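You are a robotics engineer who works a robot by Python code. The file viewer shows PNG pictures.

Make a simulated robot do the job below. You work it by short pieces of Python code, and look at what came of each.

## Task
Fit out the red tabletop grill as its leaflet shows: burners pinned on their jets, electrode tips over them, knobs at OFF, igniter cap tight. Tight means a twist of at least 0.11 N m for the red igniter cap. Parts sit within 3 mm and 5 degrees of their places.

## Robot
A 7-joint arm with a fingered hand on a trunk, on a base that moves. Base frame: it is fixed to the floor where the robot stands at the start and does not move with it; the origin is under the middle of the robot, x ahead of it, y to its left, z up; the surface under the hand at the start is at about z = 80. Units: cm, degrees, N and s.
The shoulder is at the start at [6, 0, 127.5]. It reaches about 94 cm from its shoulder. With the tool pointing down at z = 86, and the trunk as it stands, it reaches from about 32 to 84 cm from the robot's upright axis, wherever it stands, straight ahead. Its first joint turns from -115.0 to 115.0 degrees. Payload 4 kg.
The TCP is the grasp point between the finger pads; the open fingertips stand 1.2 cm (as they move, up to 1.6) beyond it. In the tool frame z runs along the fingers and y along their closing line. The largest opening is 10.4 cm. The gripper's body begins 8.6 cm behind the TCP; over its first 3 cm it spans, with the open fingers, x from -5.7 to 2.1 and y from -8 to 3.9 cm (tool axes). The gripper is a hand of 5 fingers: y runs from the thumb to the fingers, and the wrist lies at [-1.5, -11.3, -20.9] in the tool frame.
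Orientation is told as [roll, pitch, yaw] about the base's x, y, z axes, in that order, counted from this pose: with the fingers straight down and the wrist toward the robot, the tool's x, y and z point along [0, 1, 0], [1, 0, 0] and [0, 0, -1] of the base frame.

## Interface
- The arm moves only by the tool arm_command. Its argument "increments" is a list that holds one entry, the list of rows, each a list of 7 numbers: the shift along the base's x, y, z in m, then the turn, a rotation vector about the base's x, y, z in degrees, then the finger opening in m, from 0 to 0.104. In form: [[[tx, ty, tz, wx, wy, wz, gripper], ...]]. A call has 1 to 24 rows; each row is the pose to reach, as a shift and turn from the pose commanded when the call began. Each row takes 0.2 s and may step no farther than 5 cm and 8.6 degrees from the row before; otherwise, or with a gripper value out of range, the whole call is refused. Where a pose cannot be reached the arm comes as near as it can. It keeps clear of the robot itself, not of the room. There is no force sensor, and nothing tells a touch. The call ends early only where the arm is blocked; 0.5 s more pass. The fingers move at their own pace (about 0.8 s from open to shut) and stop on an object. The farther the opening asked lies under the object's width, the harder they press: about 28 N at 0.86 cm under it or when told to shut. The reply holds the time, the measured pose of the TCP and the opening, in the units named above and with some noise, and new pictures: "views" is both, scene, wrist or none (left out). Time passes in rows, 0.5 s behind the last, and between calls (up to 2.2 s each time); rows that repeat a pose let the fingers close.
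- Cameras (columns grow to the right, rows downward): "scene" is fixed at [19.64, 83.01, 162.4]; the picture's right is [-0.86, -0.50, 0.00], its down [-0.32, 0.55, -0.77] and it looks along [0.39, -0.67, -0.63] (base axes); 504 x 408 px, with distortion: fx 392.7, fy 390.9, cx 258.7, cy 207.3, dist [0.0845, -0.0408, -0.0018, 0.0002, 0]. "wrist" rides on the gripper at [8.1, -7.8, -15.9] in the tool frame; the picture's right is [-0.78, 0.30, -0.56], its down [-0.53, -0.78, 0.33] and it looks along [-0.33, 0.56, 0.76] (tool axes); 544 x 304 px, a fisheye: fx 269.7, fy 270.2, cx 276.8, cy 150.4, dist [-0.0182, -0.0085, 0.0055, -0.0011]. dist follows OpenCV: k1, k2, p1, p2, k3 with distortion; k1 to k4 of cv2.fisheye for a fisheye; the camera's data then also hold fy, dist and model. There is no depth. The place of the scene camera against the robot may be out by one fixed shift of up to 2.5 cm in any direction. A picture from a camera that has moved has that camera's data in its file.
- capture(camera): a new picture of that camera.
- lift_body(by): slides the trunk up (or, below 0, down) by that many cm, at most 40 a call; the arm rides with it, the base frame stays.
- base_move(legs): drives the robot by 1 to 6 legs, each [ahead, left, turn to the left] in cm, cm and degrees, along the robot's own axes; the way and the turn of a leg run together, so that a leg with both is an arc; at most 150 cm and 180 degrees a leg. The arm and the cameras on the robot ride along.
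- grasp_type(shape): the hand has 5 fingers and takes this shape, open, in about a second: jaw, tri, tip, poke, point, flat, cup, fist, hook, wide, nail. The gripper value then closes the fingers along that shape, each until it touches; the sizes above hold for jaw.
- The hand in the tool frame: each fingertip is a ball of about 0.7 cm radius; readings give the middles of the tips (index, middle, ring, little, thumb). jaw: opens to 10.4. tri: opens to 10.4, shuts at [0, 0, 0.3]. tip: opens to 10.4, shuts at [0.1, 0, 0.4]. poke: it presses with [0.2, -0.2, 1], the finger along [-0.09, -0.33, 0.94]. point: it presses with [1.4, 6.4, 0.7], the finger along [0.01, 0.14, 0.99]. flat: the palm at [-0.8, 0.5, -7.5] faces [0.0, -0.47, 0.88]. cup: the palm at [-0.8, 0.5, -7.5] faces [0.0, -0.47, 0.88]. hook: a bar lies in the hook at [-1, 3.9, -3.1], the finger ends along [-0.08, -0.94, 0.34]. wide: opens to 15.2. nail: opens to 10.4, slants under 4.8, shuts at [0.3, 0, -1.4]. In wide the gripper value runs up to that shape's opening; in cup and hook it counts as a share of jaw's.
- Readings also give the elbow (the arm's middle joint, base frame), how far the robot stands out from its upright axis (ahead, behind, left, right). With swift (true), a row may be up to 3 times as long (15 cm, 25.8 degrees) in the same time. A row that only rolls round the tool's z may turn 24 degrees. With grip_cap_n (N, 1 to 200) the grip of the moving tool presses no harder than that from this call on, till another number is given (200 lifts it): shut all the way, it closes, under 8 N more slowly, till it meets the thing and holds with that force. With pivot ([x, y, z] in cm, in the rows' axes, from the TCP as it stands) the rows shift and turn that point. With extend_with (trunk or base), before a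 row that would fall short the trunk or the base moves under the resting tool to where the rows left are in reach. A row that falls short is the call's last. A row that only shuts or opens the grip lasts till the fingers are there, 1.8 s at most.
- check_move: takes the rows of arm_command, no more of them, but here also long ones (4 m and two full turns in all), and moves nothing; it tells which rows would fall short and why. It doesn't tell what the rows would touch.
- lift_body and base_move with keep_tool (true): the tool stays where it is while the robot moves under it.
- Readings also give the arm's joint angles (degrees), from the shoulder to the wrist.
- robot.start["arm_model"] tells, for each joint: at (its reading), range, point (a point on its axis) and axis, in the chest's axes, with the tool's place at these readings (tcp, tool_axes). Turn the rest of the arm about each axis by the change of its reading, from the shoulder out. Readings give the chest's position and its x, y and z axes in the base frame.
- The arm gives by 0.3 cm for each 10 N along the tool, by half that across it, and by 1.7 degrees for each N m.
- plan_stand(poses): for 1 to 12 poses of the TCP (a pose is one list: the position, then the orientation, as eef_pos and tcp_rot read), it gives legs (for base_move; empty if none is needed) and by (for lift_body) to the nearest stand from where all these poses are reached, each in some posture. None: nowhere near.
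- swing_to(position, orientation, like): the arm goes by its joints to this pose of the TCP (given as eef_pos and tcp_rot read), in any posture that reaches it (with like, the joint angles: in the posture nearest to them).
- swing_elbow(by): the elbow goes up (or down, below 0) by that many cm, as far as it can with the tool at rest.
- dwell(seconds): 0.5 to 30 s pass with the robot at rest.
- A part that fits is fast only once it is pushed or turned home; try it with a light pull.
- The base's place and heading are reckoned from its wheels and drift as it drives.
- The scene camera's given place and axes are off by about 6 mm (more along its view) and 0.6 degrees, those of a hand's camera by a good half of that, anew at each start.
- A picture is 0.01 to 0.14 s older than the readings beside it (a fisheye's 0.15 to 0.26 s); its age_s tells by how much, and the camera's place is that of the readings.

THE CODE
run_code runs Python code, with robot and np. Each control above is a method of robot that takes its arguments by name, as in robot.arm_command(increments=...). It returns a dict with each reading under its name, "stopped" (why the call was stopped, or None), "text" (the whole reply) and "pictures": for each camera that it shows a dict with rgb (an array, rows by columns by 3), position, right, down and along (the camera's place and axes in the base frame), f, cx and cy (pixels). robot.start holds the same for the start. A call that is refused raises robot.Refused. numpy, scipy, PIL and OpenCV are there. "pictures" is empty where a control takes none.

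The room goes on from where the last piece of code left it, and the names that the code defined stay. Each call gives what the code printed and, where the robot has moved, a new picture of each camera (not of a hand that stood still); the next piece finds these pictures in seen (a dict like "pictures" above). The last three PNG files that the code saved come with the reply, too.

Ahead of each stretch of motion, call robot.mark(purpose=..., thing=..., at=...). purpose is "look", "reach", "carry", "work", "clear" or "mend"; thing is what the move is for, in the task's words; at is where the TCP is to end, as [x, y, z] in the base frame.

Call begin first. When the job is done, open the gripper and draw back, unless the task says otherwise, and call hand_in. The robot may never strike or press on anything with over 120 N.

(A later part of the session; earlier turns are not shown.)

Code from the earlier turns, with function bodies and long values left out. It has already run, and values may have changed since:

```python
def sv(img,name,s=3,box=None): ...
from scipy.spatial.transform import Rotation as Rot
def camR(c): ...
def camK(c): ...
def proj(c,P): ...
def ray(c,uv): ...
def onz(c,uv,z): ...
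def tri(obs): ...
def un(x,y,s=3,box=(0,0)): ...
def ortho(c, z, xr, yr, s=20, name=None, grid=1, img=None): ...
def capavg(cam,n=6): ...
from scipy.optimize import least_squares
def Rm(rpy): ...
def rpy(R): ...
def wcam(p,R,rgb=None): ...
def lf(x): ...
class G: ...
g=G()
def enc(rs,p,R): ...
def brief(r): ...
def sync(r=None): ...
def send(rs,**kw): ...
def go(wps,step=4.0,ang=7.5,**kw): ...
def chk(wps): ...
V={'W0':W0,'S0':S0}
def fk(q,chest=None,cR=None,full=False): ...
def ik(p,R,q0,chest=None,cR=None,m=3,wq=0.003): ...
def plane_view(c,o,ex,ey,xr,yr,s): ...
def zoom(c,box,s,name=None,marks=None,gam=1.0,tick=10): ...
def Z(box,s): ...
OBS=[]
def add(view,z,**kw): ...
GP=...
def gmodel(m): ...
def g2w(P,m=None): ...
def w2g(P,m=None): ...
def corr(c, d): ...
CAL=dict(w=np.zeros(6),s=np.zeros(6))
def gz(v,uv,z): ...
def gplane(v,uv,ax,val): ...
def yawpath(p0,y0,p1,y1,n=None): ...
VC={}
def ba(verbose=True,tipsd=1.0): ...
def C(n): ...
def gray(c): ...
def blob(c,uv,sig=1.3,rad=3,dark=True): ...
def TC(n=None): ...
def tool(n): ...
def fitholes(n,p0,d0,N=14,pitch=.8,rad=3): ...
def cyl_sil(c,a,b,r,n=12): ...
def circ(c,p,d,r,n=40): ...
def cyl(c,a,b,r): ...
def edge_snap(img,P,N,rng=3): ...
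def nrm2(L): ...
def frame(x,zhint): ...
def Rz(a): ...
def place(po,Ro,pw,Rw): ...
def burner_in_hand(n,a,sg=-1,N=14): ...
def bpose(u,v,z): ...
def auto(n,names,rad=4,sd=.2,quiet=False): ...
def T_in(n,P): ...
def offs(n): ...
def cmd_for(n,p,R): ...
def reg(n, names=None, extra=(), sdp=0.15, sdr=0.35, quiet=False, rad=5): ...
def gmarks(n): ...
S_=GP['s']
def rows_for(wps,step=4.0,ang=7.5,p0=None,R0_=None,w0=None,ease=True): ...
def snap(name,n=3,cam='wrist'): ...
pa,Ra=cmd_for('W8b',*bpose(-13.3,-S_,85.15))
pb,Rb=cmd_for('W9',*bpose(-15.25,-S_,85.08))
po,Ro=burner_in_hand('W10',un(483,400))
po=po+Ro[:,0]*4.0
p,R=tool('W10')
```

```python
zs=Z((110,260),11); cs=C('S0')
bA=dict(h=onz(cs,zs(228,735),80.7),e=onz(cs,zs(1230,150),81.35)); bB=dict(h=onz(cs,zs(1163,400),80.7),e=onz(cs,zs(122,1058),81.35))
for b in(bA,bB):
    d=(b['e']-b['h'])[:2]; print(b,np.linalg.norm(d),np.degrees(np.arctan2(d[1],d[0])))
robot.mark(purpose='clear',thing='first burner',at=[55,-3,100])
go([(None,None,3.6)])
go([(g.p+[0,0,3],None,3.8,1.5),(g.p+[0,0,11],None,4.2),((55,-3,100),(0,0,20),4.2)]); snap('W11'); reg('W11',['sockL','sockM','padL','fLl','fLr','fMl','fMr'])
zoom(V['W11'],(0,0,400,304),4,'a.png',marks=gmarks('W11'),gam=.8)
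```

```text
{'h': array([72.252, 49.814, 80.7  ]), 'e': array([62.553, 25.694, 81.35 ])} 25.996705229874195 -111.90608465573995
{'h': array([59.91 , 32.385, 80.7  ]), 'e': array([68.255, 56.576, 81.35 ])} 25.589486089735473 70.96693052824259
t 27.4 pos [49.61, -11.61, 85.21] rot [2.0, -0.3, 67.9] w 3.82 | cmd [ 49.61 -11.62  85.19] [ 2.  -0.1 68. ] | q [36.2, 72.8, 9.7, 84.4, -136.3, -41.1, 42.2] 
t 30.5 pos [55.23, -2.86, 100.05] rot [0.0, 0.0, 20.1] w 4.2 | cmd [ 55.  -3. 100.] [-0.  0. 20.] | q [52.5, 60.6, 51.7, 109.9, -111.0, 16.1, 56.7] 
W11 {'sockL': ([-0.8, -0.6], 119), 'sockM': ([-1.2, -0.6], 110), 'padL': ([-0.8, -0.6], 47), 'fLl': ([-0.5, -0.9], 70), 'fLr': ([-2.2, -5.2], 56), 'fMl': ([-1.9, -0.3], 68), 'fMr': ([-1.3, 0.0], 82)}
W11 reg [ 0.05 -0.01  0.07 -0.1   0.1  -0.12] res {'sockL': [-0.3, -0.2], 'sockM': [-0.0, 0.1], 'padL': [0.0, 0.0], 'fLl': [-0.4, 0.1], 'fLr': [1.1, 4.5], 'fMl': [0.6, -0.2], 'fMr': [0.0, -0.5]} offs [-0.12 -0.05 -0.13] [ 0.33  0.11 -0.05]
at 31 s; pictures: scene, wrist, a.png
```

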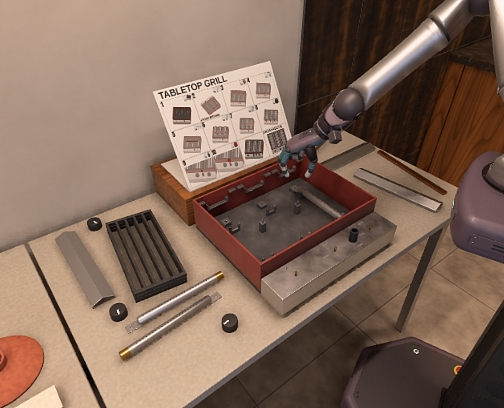

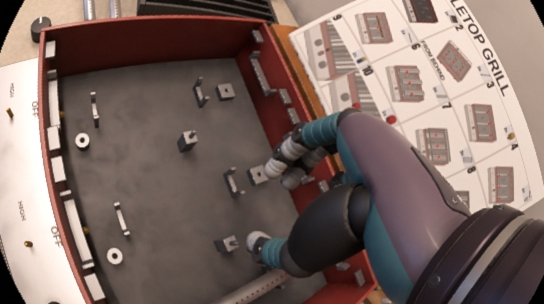

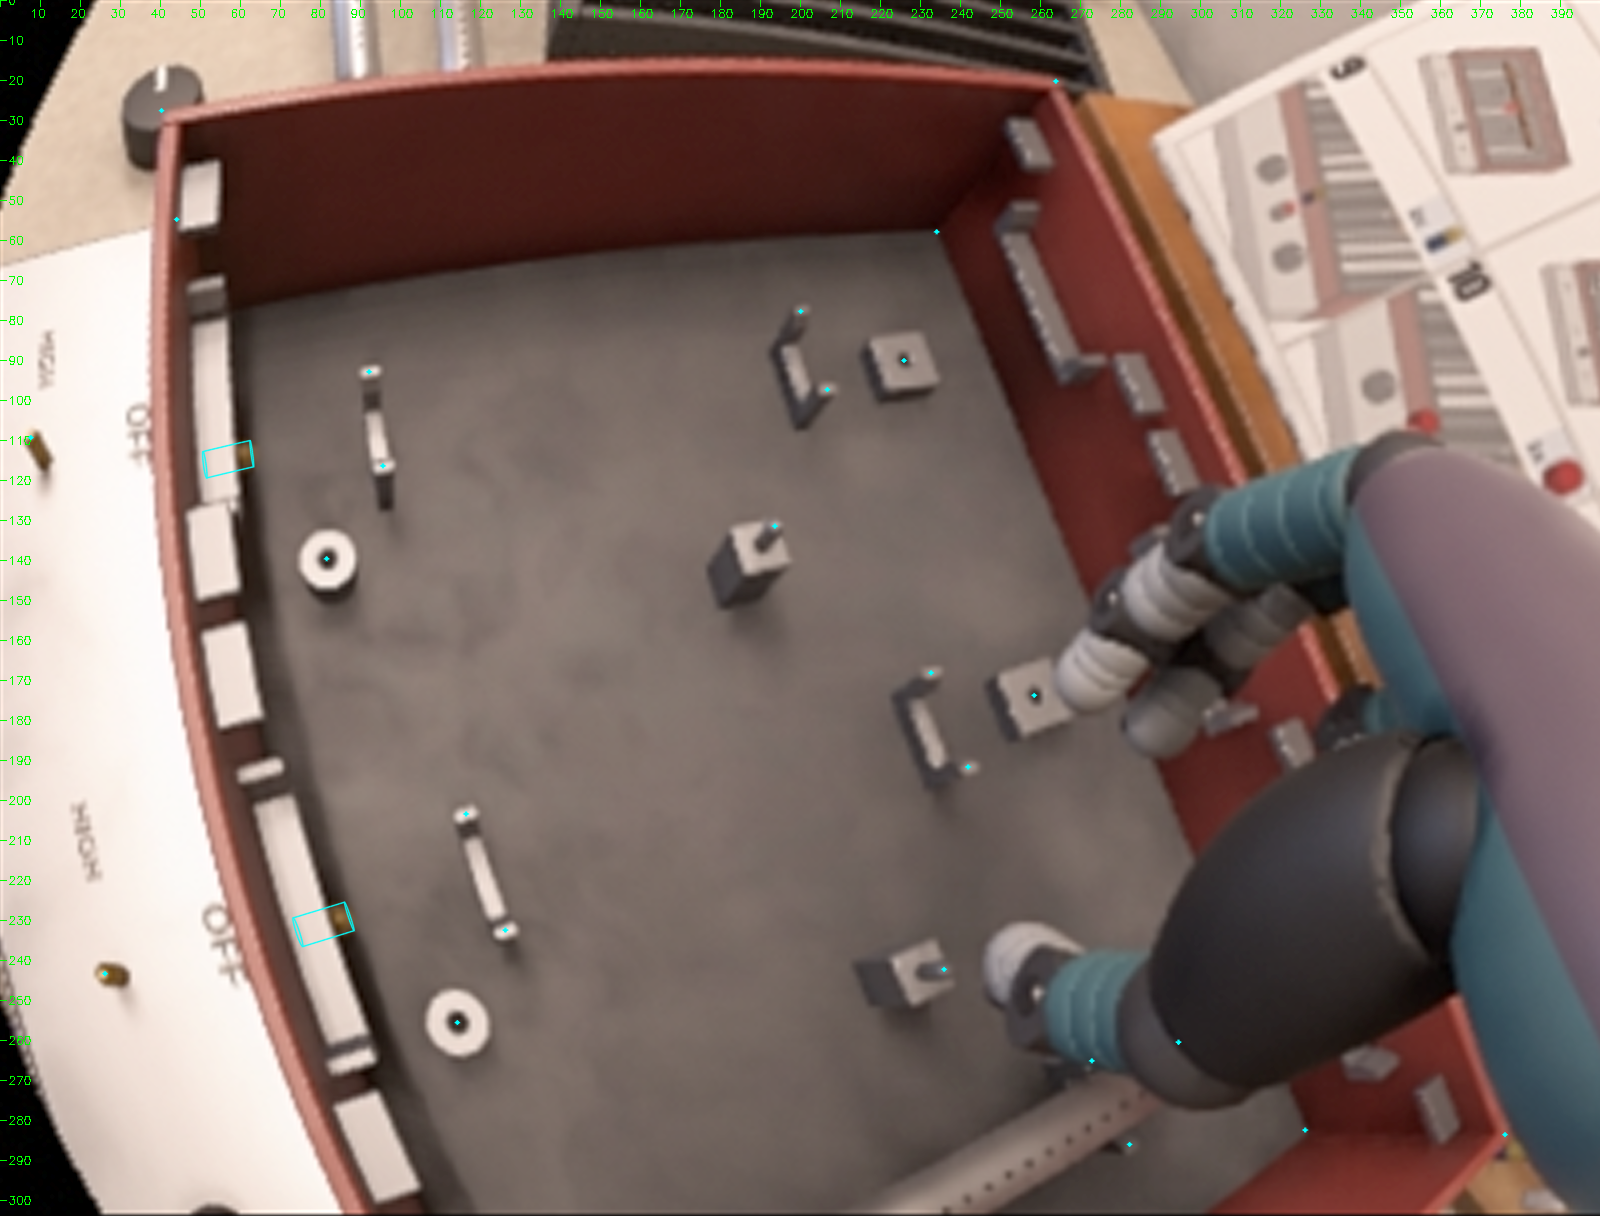

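```python
z4=Z((0,0),4)
add('W11',z4,fLr=(383,467),rLl=(801,311),rLr=(826,390),rMl=(930,673),rMr=(967,767),pegL=(774,528,.4),pegR=(943,969,.4),padM=(1035,694,.25),stemM=(105,973,.4),stemL=(32,438,.5),rimFL=(163,119,.6),rimBL=(1055,80,.7),flBL=(937,231,.6))
OBS[:]=[o for o in OBS if o[0] not in('W8','W9')]
ba()
g.odo=np.zeros(3)   # world = Rz(odo[2]) * odom + odo[:2]
def o2w(p): return Rz(g.odo[2])@np.array(p,float)+[g.odo[0],g.odo[1],0]
def w2o(p): return Rz(-g.odo[2])@(np.array(p,float)-[g.odo[0],g.odo[1],0])
def enc(rs,p,R):
    A=Rz(-g.odo[2])
    return [[[float(a) for a in np.r_[A@(q-p)/100,A@Rot.from_matrix(Q@R.T).as_rotvec(degrees=True),min(0.104 if g.last.get('shape')!='wide' else .152,max(0,w/100))]] for q,Q,w in rs]]
def sync(r=None):
    r=r or g.last; g.p=o2w(r['eef_pos']); g.R=Rz(g.odo[2])@Rm(r['tcp_rot'])
def brief(r):
    print('t',r.get('time_s'),'pos',o2w(r['eef_pos']).round(2),'rot',rpy(Rz(g.odo[2])@Rm(r['tcp_rot'])).round(1),'w',r['width'],'| cmd',np.round(g.p,2),np.round(rpy(g.R),1),'| q',r['joint angles'],'STOP: %s'%r['stopped'] if r['stopped'] else '')
def snap(name,n=3,cam='wrist'):
    c=capavg(cam,n); c.pop('reps'); c['rd']={k:v for k,v in g.last.items() if k not in('pictures','text')}; c['cmd']=(g.p.copy(),g.R.copy()); c['stand']=g.stand
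    if cam=='wrist':
        c['position']=o2w(c['position'])
        for k in('right','down','along'): c[k]=Rz(g.odo[2])@c[k]
    V[name]=c; VC.pop(name,None); return c
g.stand=0
def shift_world(dx,dy,dth,about):
    # the robot is really displaced by this rigid motion: update odometry, command and the views of this stand
    A=Rz(dth); about=np.r_[about[:2],0]; f=lambda p:A@(np.array(p,float)-about)+about+[dx,dy,0]
    o=f([g.odo[0],g.odo[1],0]); g.odo=np.array([o[0],o[1],g.odo[2]+dth]); g.p=f(g.p); g.R=A@g.R
    for n,c in V.items():
        if n[0]=='W' and c.get('stand')==g.stand:
            c['position']=f(c['position']); c['cmd']=(f(c['cmd'][0]),A@c['cmd'][1])
            for k in('right','down','along'): c[k]=A@c[k]
def drive(legs,**kw):
    r=robot.base_move(legs=legs,**kw); g.last=r; g.stand+=1; sync(r); print(r['text']); return r
def mark(purpose,thing,at): robot.mark(purpose=purpose,thing=thing,at=[round(float(a),1) for a in w2o(at)])
mark('reach','second burner',[64,44,81.6])
drive([[8,21,0]]); snap('W12'); snap('S12',cam='scene')
zoom(V['W12'],(0,0,400,304),4,'a.png',marks=gmarks('W12'),gam=.8)
```

```text
x=56.87(0.09) y=0.65(0.07) psi=-21.79(0.17) s=13.98(0.04) padu=10.67(0.05) padz=83.95(0.14) socku=-11.96(0.05) sockv=-3.62(0.02) sockz=84.24(0.13) ru=6.03(0.04) fu=-9.66(0.04) pw=1.66(0.01) pz=85.60(0.13) pegu=1.54(0.05) pegv=7.01(0.04) pegz=87.61(0.15) a=16.06(0.06) b=21.47(0.07) rimz=92.53(0.13) ai=15.53(0.36) bi=20.94(0.30) flz=82.85(0.47) stemu=-20.65(0.08) stemz=89.05(0.13) tubeu=-20.69(0.08) tubev=-6.98(0.06) tubez=91.15(0.14) panu=-24.31(0.14) panz=87.58(0.19)
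wrist [ 0.23 -0.33 -0.12  0.31 -0.16 -0.  ] [0.06 0.05 0.09 0.13 0.12 0.14] scene [ 1.47 -0.37 -0.89  0.01  0.09 -0.3 ] [0.39 0.32 0.4  0.15 0.17 0.15] rms 0.6379272825686428
{'W0': [0.04, 0.11, -0.09, 0.03, 0.04, 0.0], 'W1': [0.03, 0.07, 0.07, 0.05, -0.12, 0.0], 'W10': [0.08, 0.05, -0.01, -0.12, 0.17, 0.14], 'W11': [0.07, -0.04, 0.05, -0.03, -0.13, -0.09], 'W2': [-0.11, 0.1, 0.06, -0.07, -0.42, -0.3], 'W3': [0.05, -0.02, -0.02, 0.04, 0.23, -0.07], 'W4': [-0.03, 0.03, -0.09, 0.14, -0.22, -0.22], 'W5': [-0.01, 0.01, -0.0, -0.01, -0.01, -0.02], 'W6': [0.01, 0.0, 0.03, -0.04, 0.04, -0.01], 'W7': [-0.01, -0.22, 0.08, -0.18, 0.25, 0.56], 'W8b': [-0.04, -0.01, -0.11, -0.01, 0.12, 0.13]}
{'b1hole': [26.59, -17.45, 80.7], 'bat': [70.18, -35.66, 85.5], 'bh1': [43.87, -30.84, 82.34], 'bh13': [36.27, -24.96, 82.25], 'bh7': [40.09, -27.91, 82.36], 'cap': [55.21, -26.71, 82.77], 'e1': [70.01, -40.72, 84.63], 'e2': [69.86, -44.84, 84.55], 'e3': [69.48, -48.2, 85.3], 'grBR': [95.64, 16.84, 83.74], 'grFL': [76.26, 43.94, 83.56], 'grFR': [69.42, 32.02, 83.56], 'hFR': [66.54, -63.53, 82.37], 'hNR': [67.95, -32.68, 81.95], 'lfBL': [83.83, 11.12, 91.5], 'lfBR': [67.51, -27.68, 91.66], 'lfTL': [97.47, 5.34, 117.9], 'lfTR': [81.66, -33.66, 117.86], 'p1': [69.28, -51.95, 84.8], 'p2': [69.09, -55.72, 84.92], 'p3': [68.95, -59.6, 84.88], 'tAf': [46.65, -43.75, 81.23], 'tAn': [47.89, -38.15, 81.18], 'tAr': [47.26, -41.03, 82.49], 'tBn': [58.21, -31.92, 81.5], 'tBn2': [47.09, -60.11, 81.44], 'tBr': [60.93, -32.96, 82.78], 'tBr2': [49.88, -60.61, 83.02], 'tabC': [72.25, -72.75, 80.67]}
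[('S0', 'lfBR', array([ 0.1, -1. ])), ('W0', 'panBR', array([ 1.6, -0.6])), ('W1', 'lfBL', array([ 0.1, -1.1])), ('W11', 'rimFL', array([-0.3, -1.3])), ('W2', 'lfBL', array([0.4, 1.1])), ('W7', 'rimBL', array([-0.6,  1. ])), ('T', 'tip', array([-1.2, -1. ])), ('T', 'tip', array([-0.9,  1.1])), ('T', 'tip', array([ 0.6, -1. ]))]
time_s: 32.6
eef_pos: [63.22, 17.74, 100.06]
tcp_rot: [-0.1, -0.1, 19.8]
width: 4.2
shape: tri
fingertips: [[0.87, 2.77, 0.43], [-0.9, 2.74, 0.35], [-2.47, -0.61, -5.41], [-3.72, -0.84, -6.14], [-0.02, -2.9, 0.31]]
joint angles: [52.5, 60.5, 51.6, 109.9, -110.9, 16.1, 56.6]
elbow: [32.55, -3.59, 144.69]
trunk travel left (down, up): [-85.5, 13.5]
robot x, y, heading: [8.28, 20.85, -0.4]
stands out: [61.8, 27.6, 27.6, 32.5]
chest position: [8.24, 21.05, 127.52]
chest axes: [[1.0, -0.0067, -0.0016], [0.0067, 1.0, 0.0], [0.0016, 0.0, 1.0]]
at 33 s; pictures: scene, wrist, a.png
```

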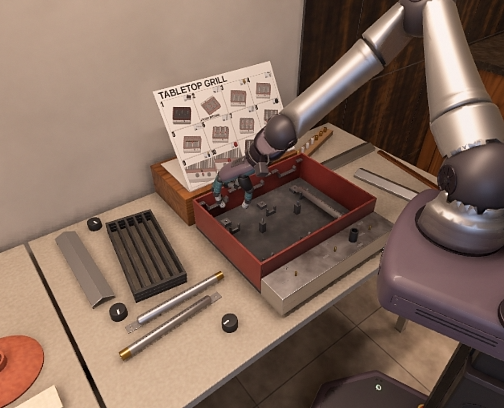

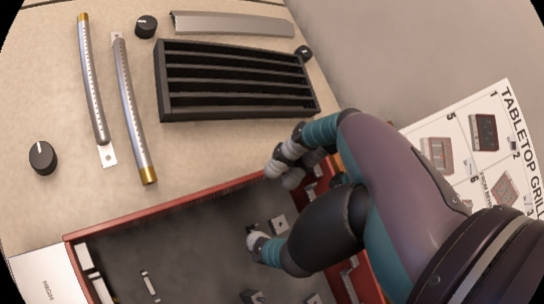

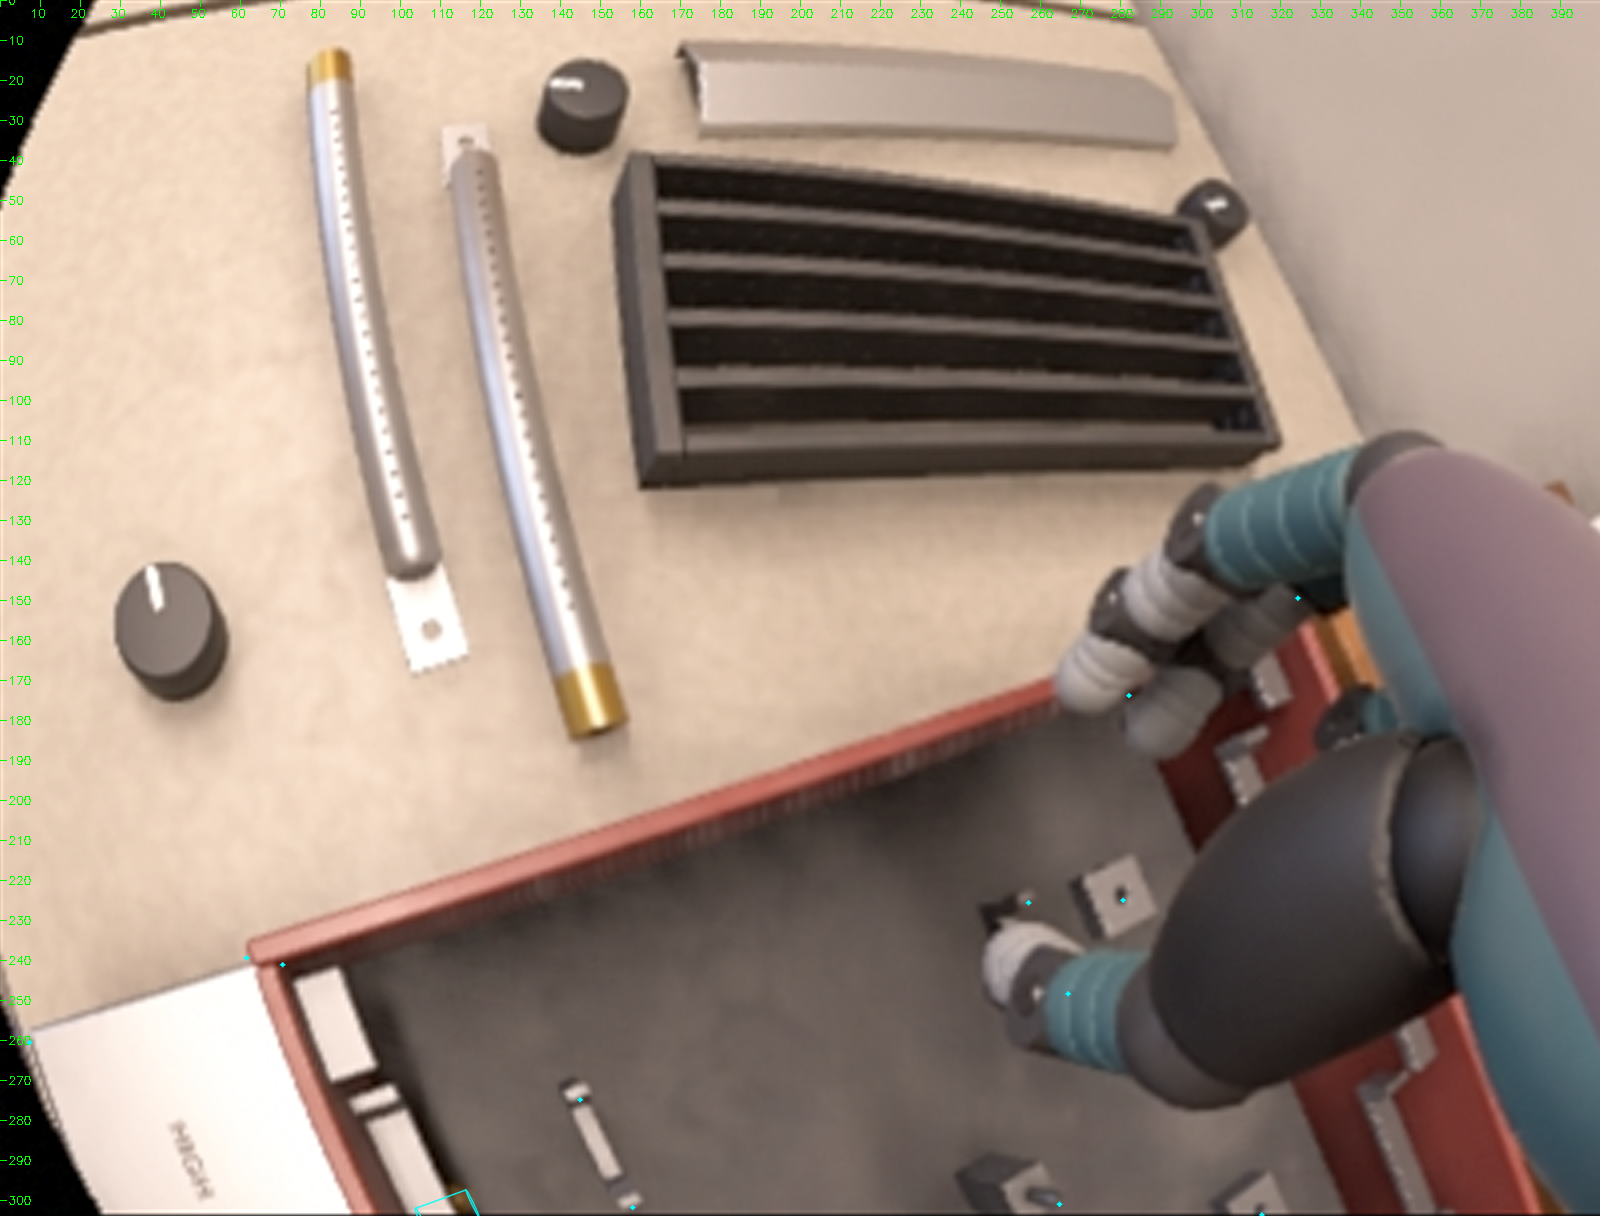

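```python
add('W12',z4,padL=(1121,893,.3),rLl=(1025,897,.4),fLl=(576,1091),fLr=(630,1200,.4),pegL=(1056,1198,.6),rimFL=(245,942,.6),panFL=(26,1031,.7),grFR=(654,460,.7),grBR=(1282,444,.7),grFL=(630,153,.7))
reg('W12',sdp=.6,sdr=.5)
def absorb(n):
    c0=corr(V[n],CAL['w']); c1=C(n); A=camR(c1).T@camR(c0); th=np.degrees(np.arctan2(A[1,0]-A[0,1],A[0,0]+A[1,1]))
    ref=c0['position']+c0['along']*20; ref1=c1['position']+c1['along']*20
    d=ref1-ref; shift_world(d[0],d[1],th,ref); VC[n]=np.zeros(6); print('odo',g.odo)
absorb('W12'); reg('W12')
c=C('W12'); cs=C('S0')
for nm,a,b in [('Ah',(465,142),(228,735)),('Bh',(431,629),(1163,400)),('k1tip',(150,568),(1248,697)),('k1c',(159,608),(1302,662)),('k2tip',(552,83),(93,594)),('k2c',(581,85),(80,540))]:
    print(nm,tri([(c,z4(*a)),(cs,zs(*b))]))
print('A end',onz(c,z4(598,727),81.35),'A hole',onz(c,z4(465,142),80.7),'B end',onz(c,z4(328,58),81.35),'B hole',onz(c,z4(431,629),80.7))
zoom(V['W12'],(60,0,180,195),6,'a.png')
```

```text
W12 reg [ 0.14  0.36 -0.09  0.25 -0.07  0.13] res {'padL': [-0.1, 0.3], 'rLl': [0.1, -0.3], 'fLl': [0.2, -0.0], 'fLr': [-0.3, -0.2], 'pegL': [0.1, -0.2], 'rimFL': [-0.4, 0.4], 'panFL': [0.3, 0.1], 'grFR': [1.2, -1.0], 'grBR': [-0.2, 0.2], 'grFL': [-0.8, 0.1]} offs [ 0.14  0.2  -0.04] [-0.13  0.04  0.09]
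odo [-0.12  -0.348  0.064]
W12 reg [ 0.02  0.03 -0.03  0.18 -0.03  0.14] res {'padL': [-0.1, 0.3], 'rLl': [0.2, -0.3], 'fLl': [0.2, -0.0], 'fLr': [-0.3, -0.2], 'pegL': [0.1, -0.2], 'rimFL': [-0.4, 0.5], 'panFL': [0.3, 0.1], 'grFR': [1.2, -1.0], 'grBR': [-0.1, 0.2], 'grFL': [-0.7, -0.0]} offs [-0.01 -0.1  -0.04] [-0.07  0.03  0.15]
Ah (array([72.177, 49.994, 80.496]), [array([ 0., -0.]), array([0., 0.])])
Bh (array([59.967, 32.443, 80.416]), [array([-0.3,  0.5]), array([-0.3, -0.1])])
k1tip (array([52.592, 39.336, 82.705]), [array([ 0. , -0.1]), array([0., 0.])])
k1c (array([52.164, 38.004, 82.635]), [array([-0.2,  0.3]), array([-0.2, -0. ])])
k2tip (array([76.015, 49.647, 82.564]), [array([-0.3,  0.3]), array([-0.2, -0.2])])
k2c (array([77.104, 48.856, 82.734]), [array([-0.,  0.]), array([-0., -0.])])
A end [62.451 26.196 81.35 ] A hole [72.064 49.837 80.7  ] B end [68.421 57.285 81.35 ] B hole [59.988 32.396 80.7  ]
at 33 s; pictures: a.png
```

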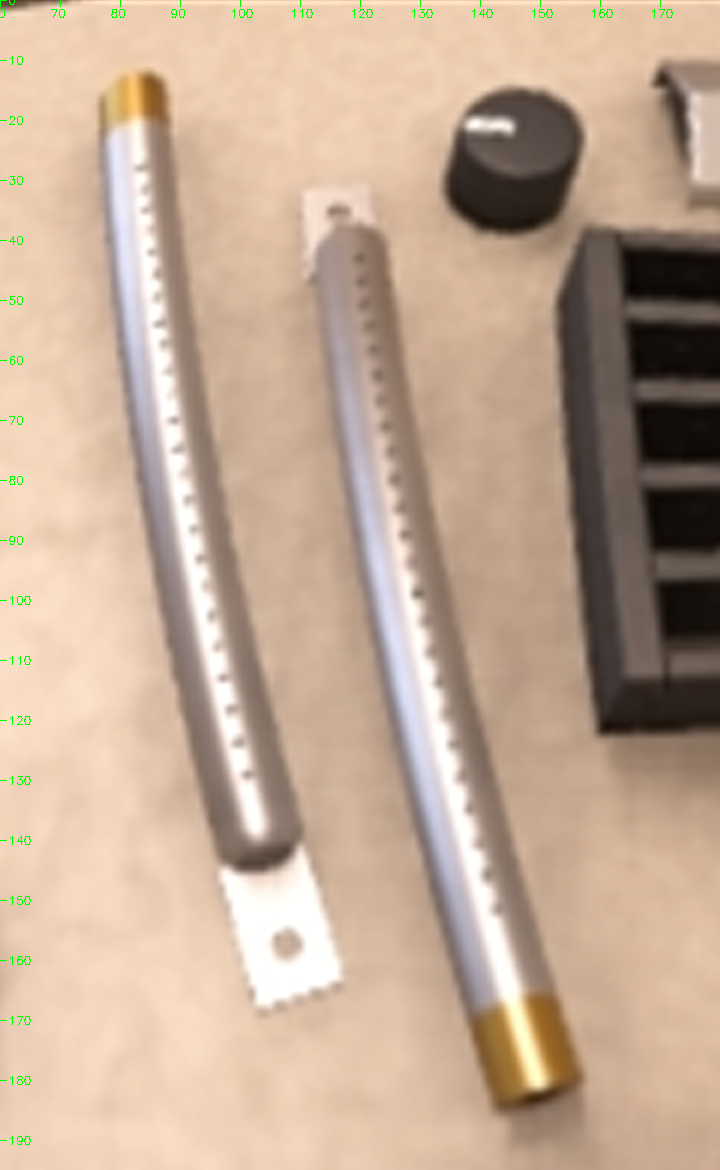

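```python
def dirv(a): return np.array([np.cos(np.radians(a)),np.sin(np.radians(a))])
cB=np.array([59.98,32.43])+13.3*dirv(71.2); yB=71.2-90
mark('reach','second burner',np.r_[cB,81.6])
go([((63.6,33,97),(0,0,-3),3.8),(np.r_[cB,86],(0,0,yB),3.6)]); snap('W13')
P,d,ob=fitholes('W13',[8.6,0,3.6],[-1,0,0],rad=6); p,R=tool('W13'); print(p+R@P[0],p+R@P[-1],offs('W13')[0])
zoom(V['W13'],(0,0,400,304),4,'a.png',marks=list(ob),gam=.8)
```

```text
t 35.9 pos [64.27 44.92 85.91] rot [ -0.1   0.3 -19.1] w 3.8 | cmd [64.27 45.02 86.  ] [  0.    0.  -18.8] | q [5.6, 95.3, 60.1, 85.5, -131.6, 72.3, 117.1] 
W13 holes 14 first [9.05 0.1  3.58] last [-1.35  0.09  3.49] dir [-1.    -0.001 -0.009] rms 0.35
[67.182 53.515 82.447] [63.784 43.687 82.57 ] [ 0.11   0.024 -0.052]
at 36 s; pictures: scene, wrist, a.png
```

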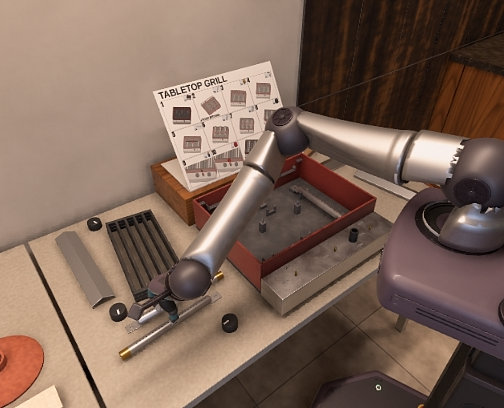

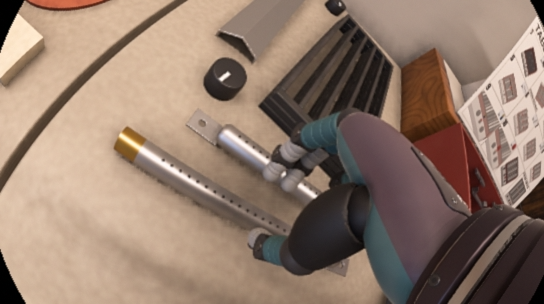

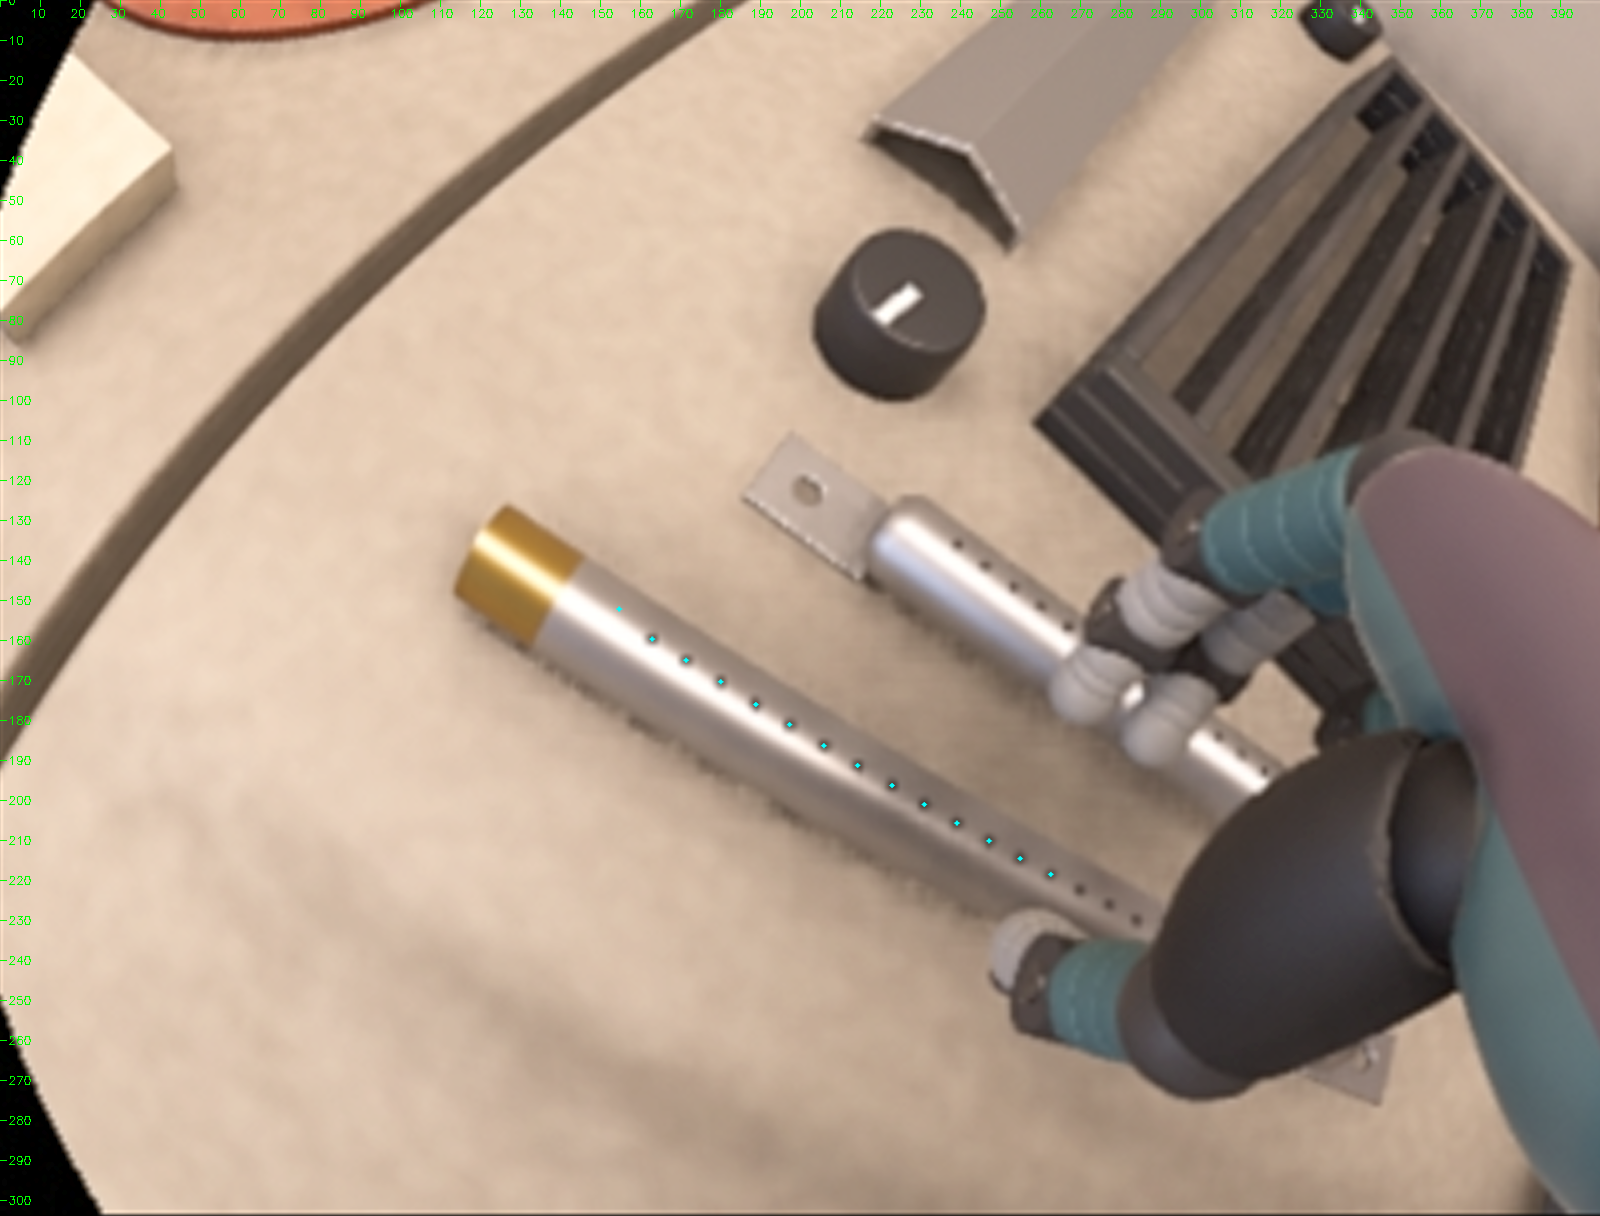

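```python
pk=g.p+g.R@np.array([-.35,.1,0]); pk[2]=81.6
go([(pk,None,3.6,1.5)]); go([(None,None,0)],grip_cap_n=22)
S_=GP['s']; po,Ro=np.array([12.6,-.05,.2]),frame([1,0,0],[0,0,-1.])
ph,Rh=bpose(-13.35,0,95); mark('carry','second burner',bpose(-15.2,0,85.1)[0])
go([(pk+[0,0,2],None,0,1.2),(pk+[-1,-1,14.5],None,0),((60,22,97.5),(0,0,28),0),(ph,Rh,0)]); snap('W14')
reg('W14',['sockL','sockM','fLl','fMl','fMr'])
P,d,ob=fitholes('W14',[8.6,0,-.9],[-1,0,0],rad=5)
zoom(V['W14'],(0,0,400,304),4,'a.png',marks=list(ob)+gmarks('W14'),gam=.8)
```

```text
t 37.3 pos [64.29 44.5  81.63] rot [ -0.2   0.2 -19.1] w 3.78 | cmd [64.25 44.66 81.6 ] [  0.    0.  -18.8] | q [3.9, 99.2, 56.8, 81.1, -134.4, 69.0, 119.1] 
t 39.3 pos [64.29 44.53 81.59] rot [ -0.2   0.3 -19. ] w 1.61 | cmd [64.25 44.66 81.6 ] [  0.    0.  -18.8] | q [3.9, 99.2, 56.8, 81.1, -134.3, 68.9, 119.0] 
t 44.3 pos [56.22  0.72 95.25] rot [ 0.2  0.  68. ] w 1.51 | cmd [56.19  0.97 95.2 ] [ 0.   0.  68.2] | q [43.3, 60.5, 7.7, 85.9, -143.0, -52.2, 45.1] 
W14 {'sockL': ([-2.0, 2.1], 124), 'sockM': ([-2.3, 3.1], 101), 'fLl': ([-1.6, 1.7], 54), 'fMl': ([-3.0, 2.6], 79), 'fMr': ([-2.8, 3.5], 66)}
W14 reg [ 0.09 -0.19  0.24  0.18  0.12  0.04] res {'sockL': [-0.0, 0.0], 'sockM': [-0.1, -0.0], 'fLl': [-0.2, 0.1], 'fMl': [0.6, 0.2], 'fMr': [0.3, -0.4]} offs [-0.1  -0.22  0.01] [-0.14  0.04  0.15]
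W14 holes 14 first [ 8.69 -0.26 -0.72] last [-1.71 -0.17 -0.77] dir [-1.     0.009 -0.004] rms 0.1
at 44 s; pictures: scene, wrist, a.png
```

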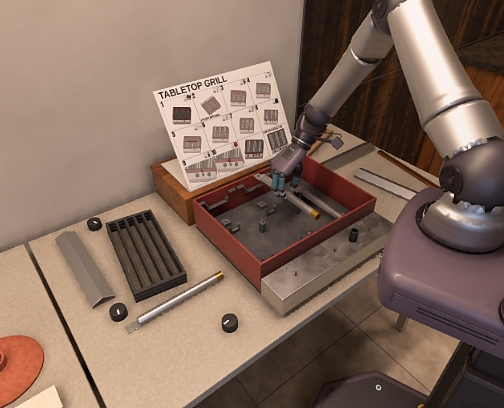

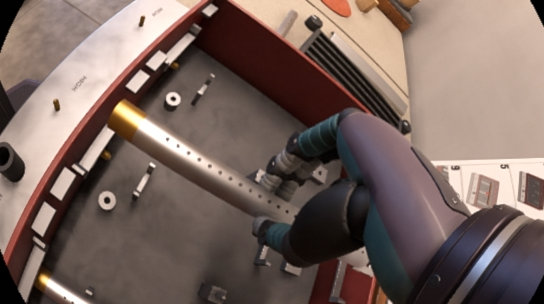

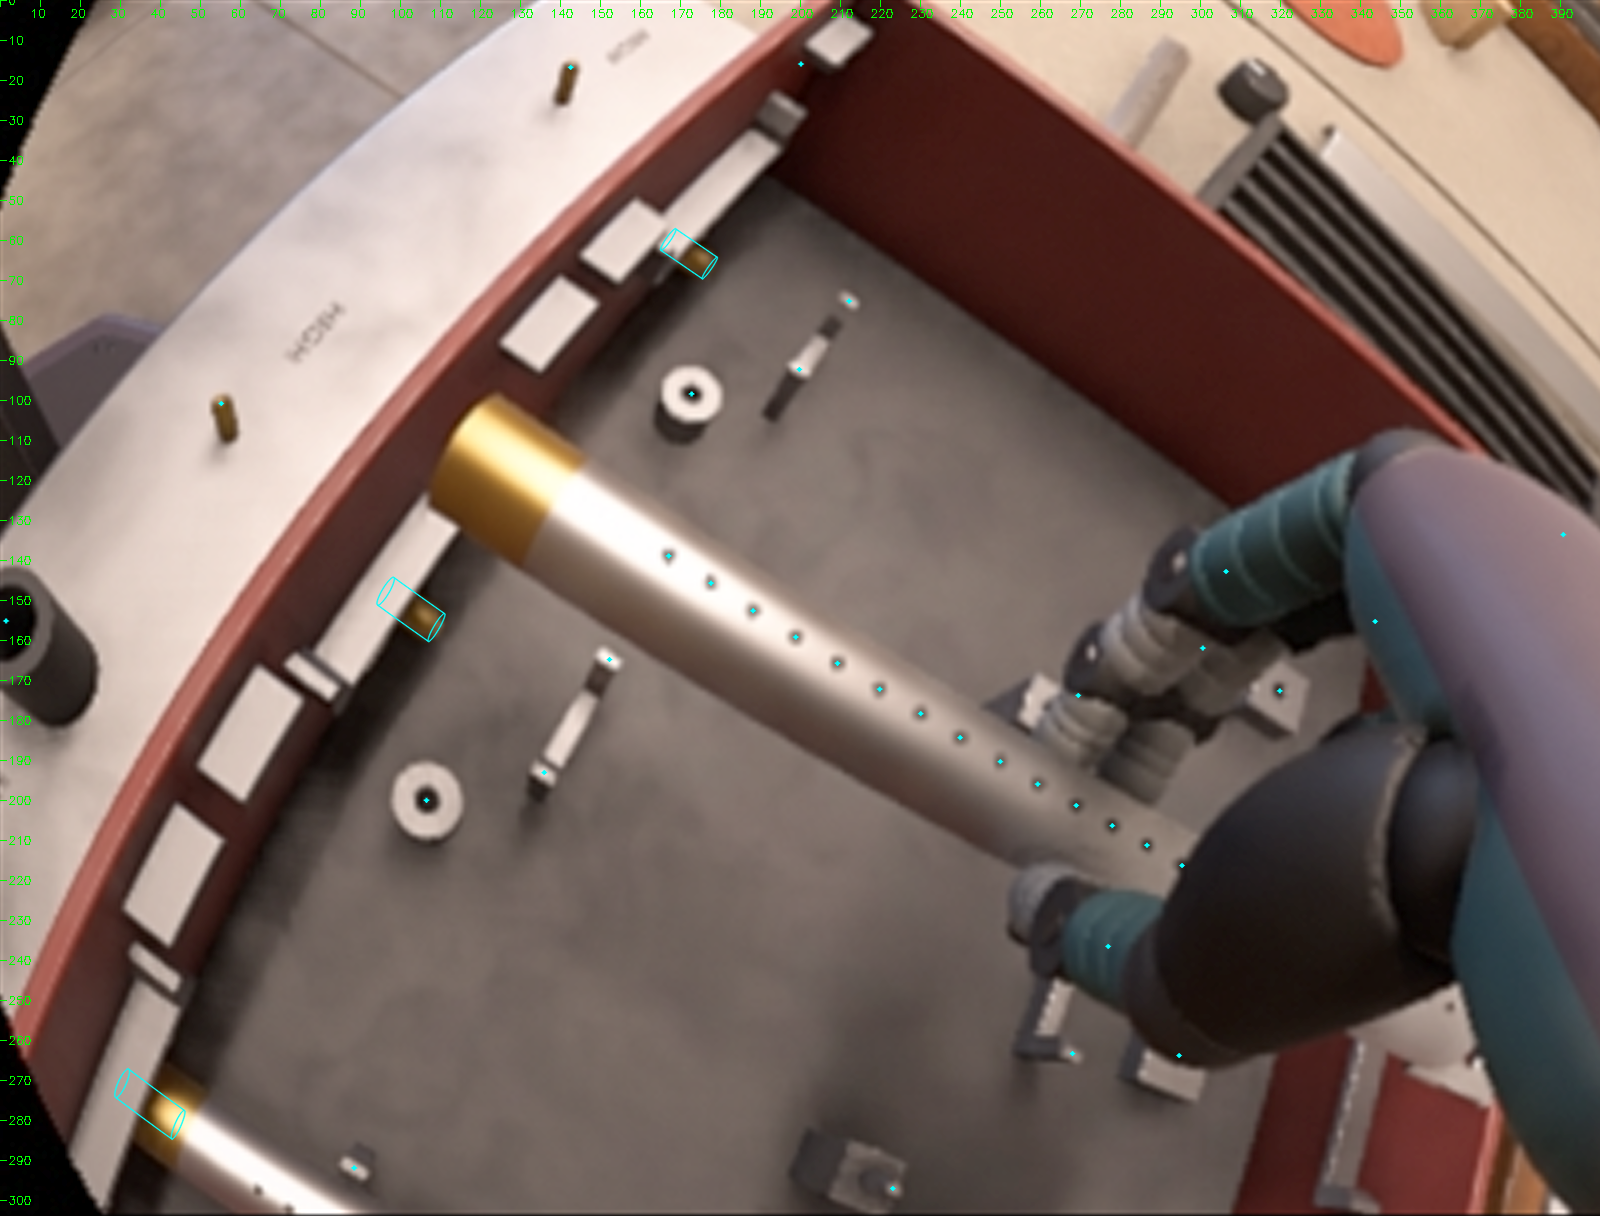

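```python
def rollfit(n,P,d,i1=8,back=3):
    T=TC(n); x=np.array([0,1.1]); f=lambda x:cyl_sil(T,P[0]-d*back+[0,x[0],x[1]],P[i1]+[0,x[0],x[1]],1.1,25)
    for it in range(3):
        L=f(x); N=[nrm2(l) for l in L]; E=[edge_snap(V[n]['rgb'],l,m,3 if it==0 else 2) for l,m in zip(L,N)]
        r=least_squares(lambda x:np.r_[np.concatenate([((l-e[0])*m).sum(1)*np.minimum(1,e[1]/10) for l,e,m in zip(f(x),E,N)]),30*(np.hypot(x[0],x[1])-1.1)],x,loss='soft_l1',f_scale=.3); x=r.x
    print('roll',np.degrees(np.arctan2(x[0],x[1])).round(1),np.sqrt(np.mean(r.fun**2)).round(2)); return x
x=rollfit('W14',P,d); assert abs(x[0])<.12
h1uv=ob[0]; po,Ro=burner_in_hand('W14',h1uv); po=po+Ro[:,0]*4.0
A=[cmd_for('W14',*bpose(u,0,z)) for u,z in[(-13.35,92),(-13.35,87),(-13.3,85.1),(-15.3,85.05)]]
go([A[0]+(0,2),A[1]+(0,1.6),A[2]+(0,.7)]); mark('work','second burner onto its jet',A[3][0]); go([A[3]+(0,.5)])
snap('W15'); reg('W15',['sockL','sockM','fLl','fLr','fMl','fMr'])
po,Ro=burner_in_hand('W15',h1uv); po=po+Ro[:,0]*4.0
p,R=tool('W15'); print(po,Ro[:,0],'end',w2g(p+R@po),'tab hole',w2g(p+R@(po-Ro[:,0]*25.9)))
zoom(V['W15'],(0,0,400,304),4,'a.png',marks=gmarks('W15'),gam=.7)
```

```text
roll 0.2 1.05
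W14 holes 14 first [ 8.69 -0.26 -0.72] last [-1.71 -0.17 -0.77] dir [-1.     0.009 -0.004] rms 0.1
t 46.9 pos [56.35  0.68 85.3 ] rot [ 0.2  0.  68. ] w 1.59 | cmd [56.27  0.83 85.45] [ 0.2  0.1 67.9] | q [43.4, 74.8, 8.2, 77.8, -142.1, -47.4, 40.4] 
t 48.2 pos [54.63  1.42 85.37] rot [ 0.2  0.  68.1] w 1.59 | cmd [54.42  1.58 85.4 ] [ 0.2  0.1 67.9] | q [44.6, 73.4, 8.5, 82.2, -141.2, -45.2, 37.7] 
W15 {'sockL': ([-2.5, 0.5], 129), 'sockM': ([-4.6, 3.0], 129), 'fLl': ([-1.9, 0.0], 61), 'fLr': ([-2.2, -0.6], 64), 'fMl': ([-3.2, 2.0], 80), 'fMr': ([-3.6, 3.5], 114)}
W15 reg [ 0.06 -0.12  0.37  0.11  0.22  0.05] res {'sockL': [-0.1, -0.1], 'sockM': [0.1, 0.1], 'fLl': [0.2, 0.1], 'fLr': [0.2, 0.9], 'fMl': [-0.2, -0.0], 'fMr': [-0.3, -0.5]} offs [-0.26 -0.28  0.03] [-0.22  0.51 -0.15]
W15 holes 14 first [ 8.53 -0.25 -0.74] last [-1.87 -0.24 -0.77] dir [-1.     0.001 -0.003] rms 0.32
[12.526 -0.253  0.372] [ 1.    -0.001  0.003] end [-15.011   0.099  84.969] tab hole [10.888  0.036 85.104]
at 48 s; pictures: scene, wrist, a.png
```

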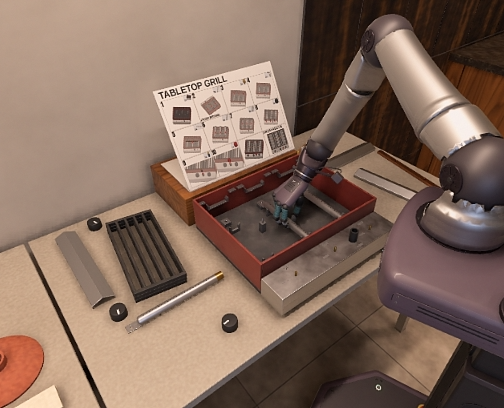

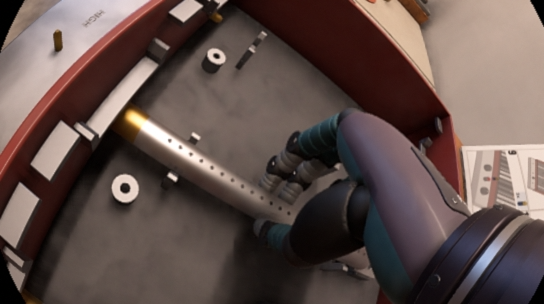

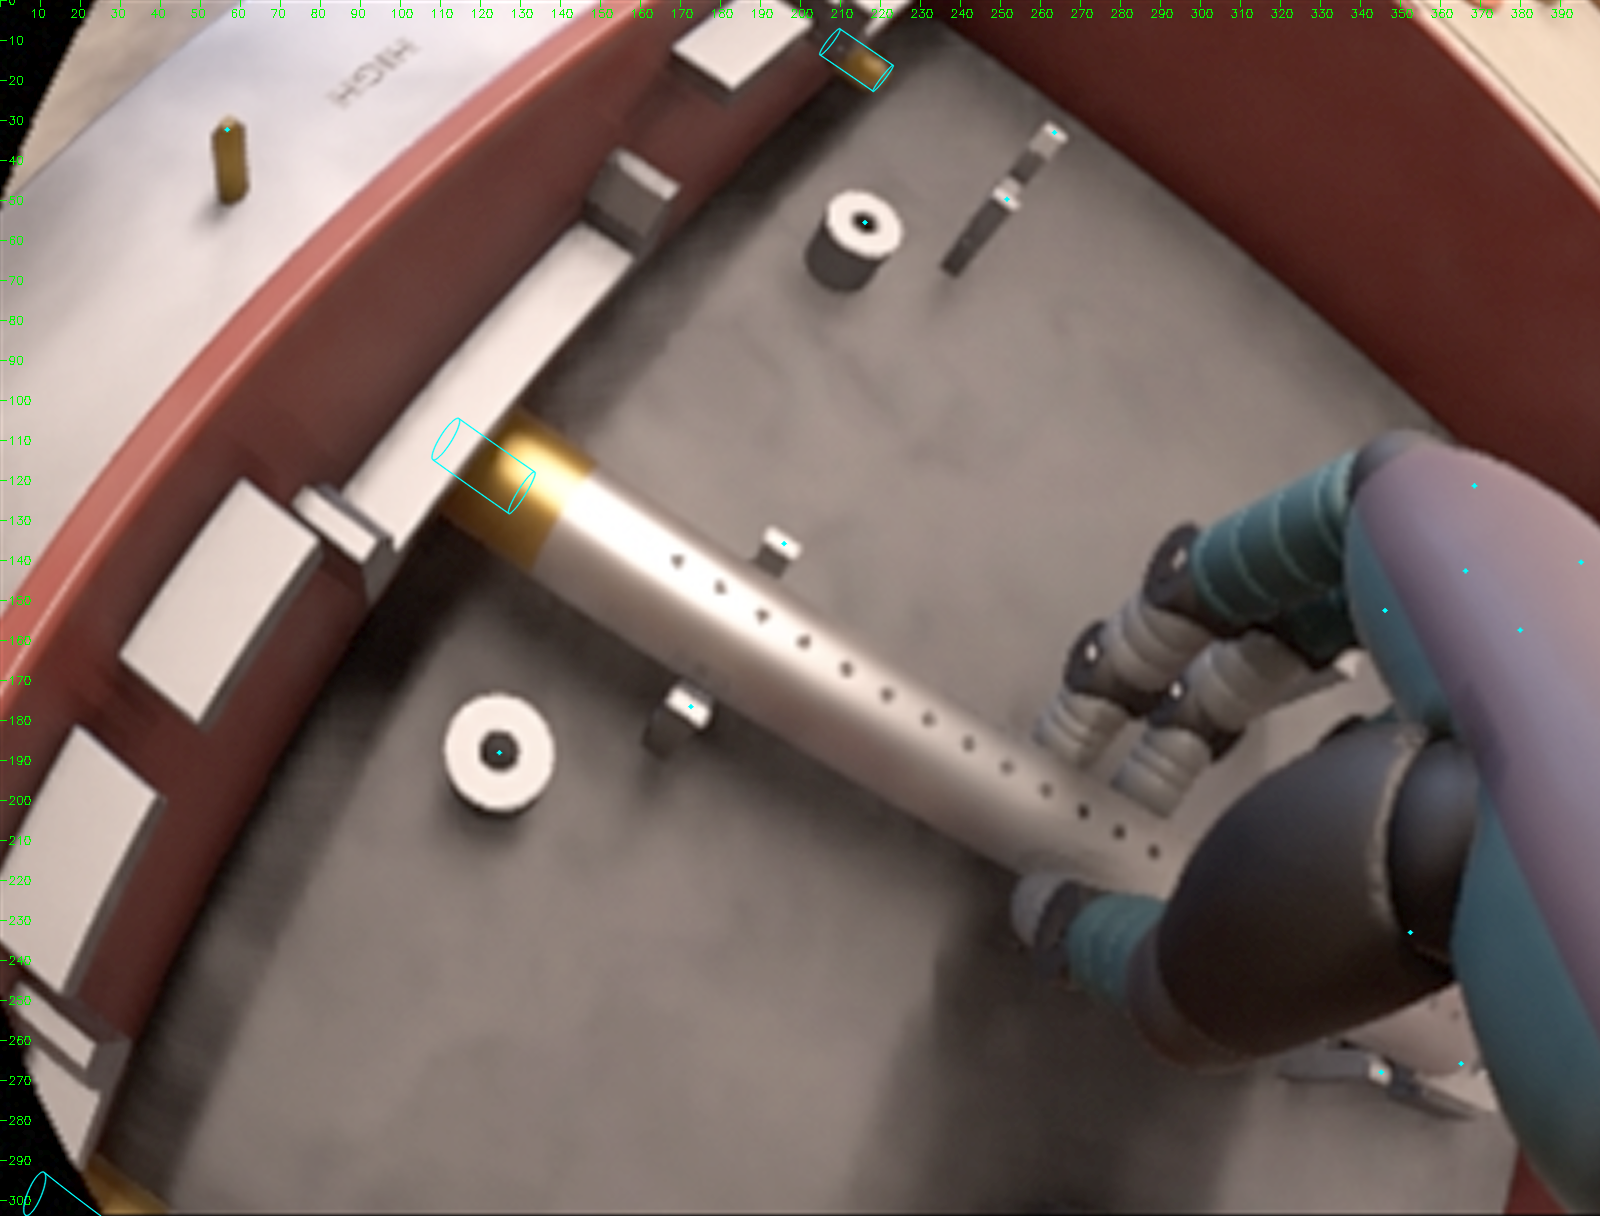

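```python
U=Rz(GP['psi'])[:,0]; Vv=Rz(GP['psi'])[:,1]
go([(g.p-U*.35-Vv*.08+[0,0,.03],None,0,.5)])
snap('W16'); reg('W16',['sockL','sockM','fLl','fLr','fMl','fMr'],rad=6)
po,Ro=burner_in_hand('W16',h1uv+[2,1],N=13); po=po+Ro[:,0]*4.0
p,R=tool('W16'); print(po,Ro[:,0],'end',w2g(p+R@po),'tab hole',w2g(p+R@(po-Ro[:,0]*25.9)))
po_,Ro_=burner_in_hand('W15',h1uv+[2,1],N=13); po_=po_+Ro_[:,0]*4.0
p,R=tool('W15'); print(po_,Ro_[:,0],'end',w2g(p+R@po_),'tab hole',w2g(p+R@(po_-Ro_[:,0]*25.9)))
```

```text
t 49.0 pos [54.34  1.35 85.48] rot [ 0.1  0.  68. ] w 1.46 | cmd [54.06  1.63 85.43] [ 0.2  0.1 67.9] | q [44.9, 73.2, 8.5, 82.9, -141.0, -44.9, 37.1] 
W16 {'sockL': ([-0.1, 2.3], 120), 'sockM': ([-0.7, 4.8], 126), 'fLl': ([-0.4, 1.6], 49), 'fLr': ([0.1, 1.8], 58), 'fMl': ([0.4, 4.1], 73), 'fMr': ([-1.0, 4.4], 104)}
W16 reg [-0.01 -0.21  0.2   0.16 -0.1   0.16] res {'sockL': [-0.1, -0.1], 'sockM': [0.0, -0.1], 'fLl': [0.5, 0.2], 'fLr': [-0.1, 0.3], 'fMl': [-0.7, -0.2], 'fMr': [0.7, 0.2]} offs [-0.26 -0.31  0.01] [-0.25  0.17 -0.18]
W16 holes 13 first [ 8.61 -0.18 -0.59] last [-0.99 -0.21 -0.73] dir [-1.    -0.003 -0.014] rms 0.1
[12.595 -0.166  0.566] [1.    0.003 0.014] end [-15.45    0.125  84.896] tab hole [10.448 -0.026 85.183]
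W15 holes 13 first [ 8.53 -0.25 -0.73] last [-1.07 -0.24 -0.77] dir [-1.     0.001 -0.005] rms 0.09
[12.523 -0.253  0.391] [ 1.    -0.001  0.005] end [-15.009   0.1    84.95 ] tab hole [10.89   0.041 85.138]
at 49 s; pictures: scene, wrist
```

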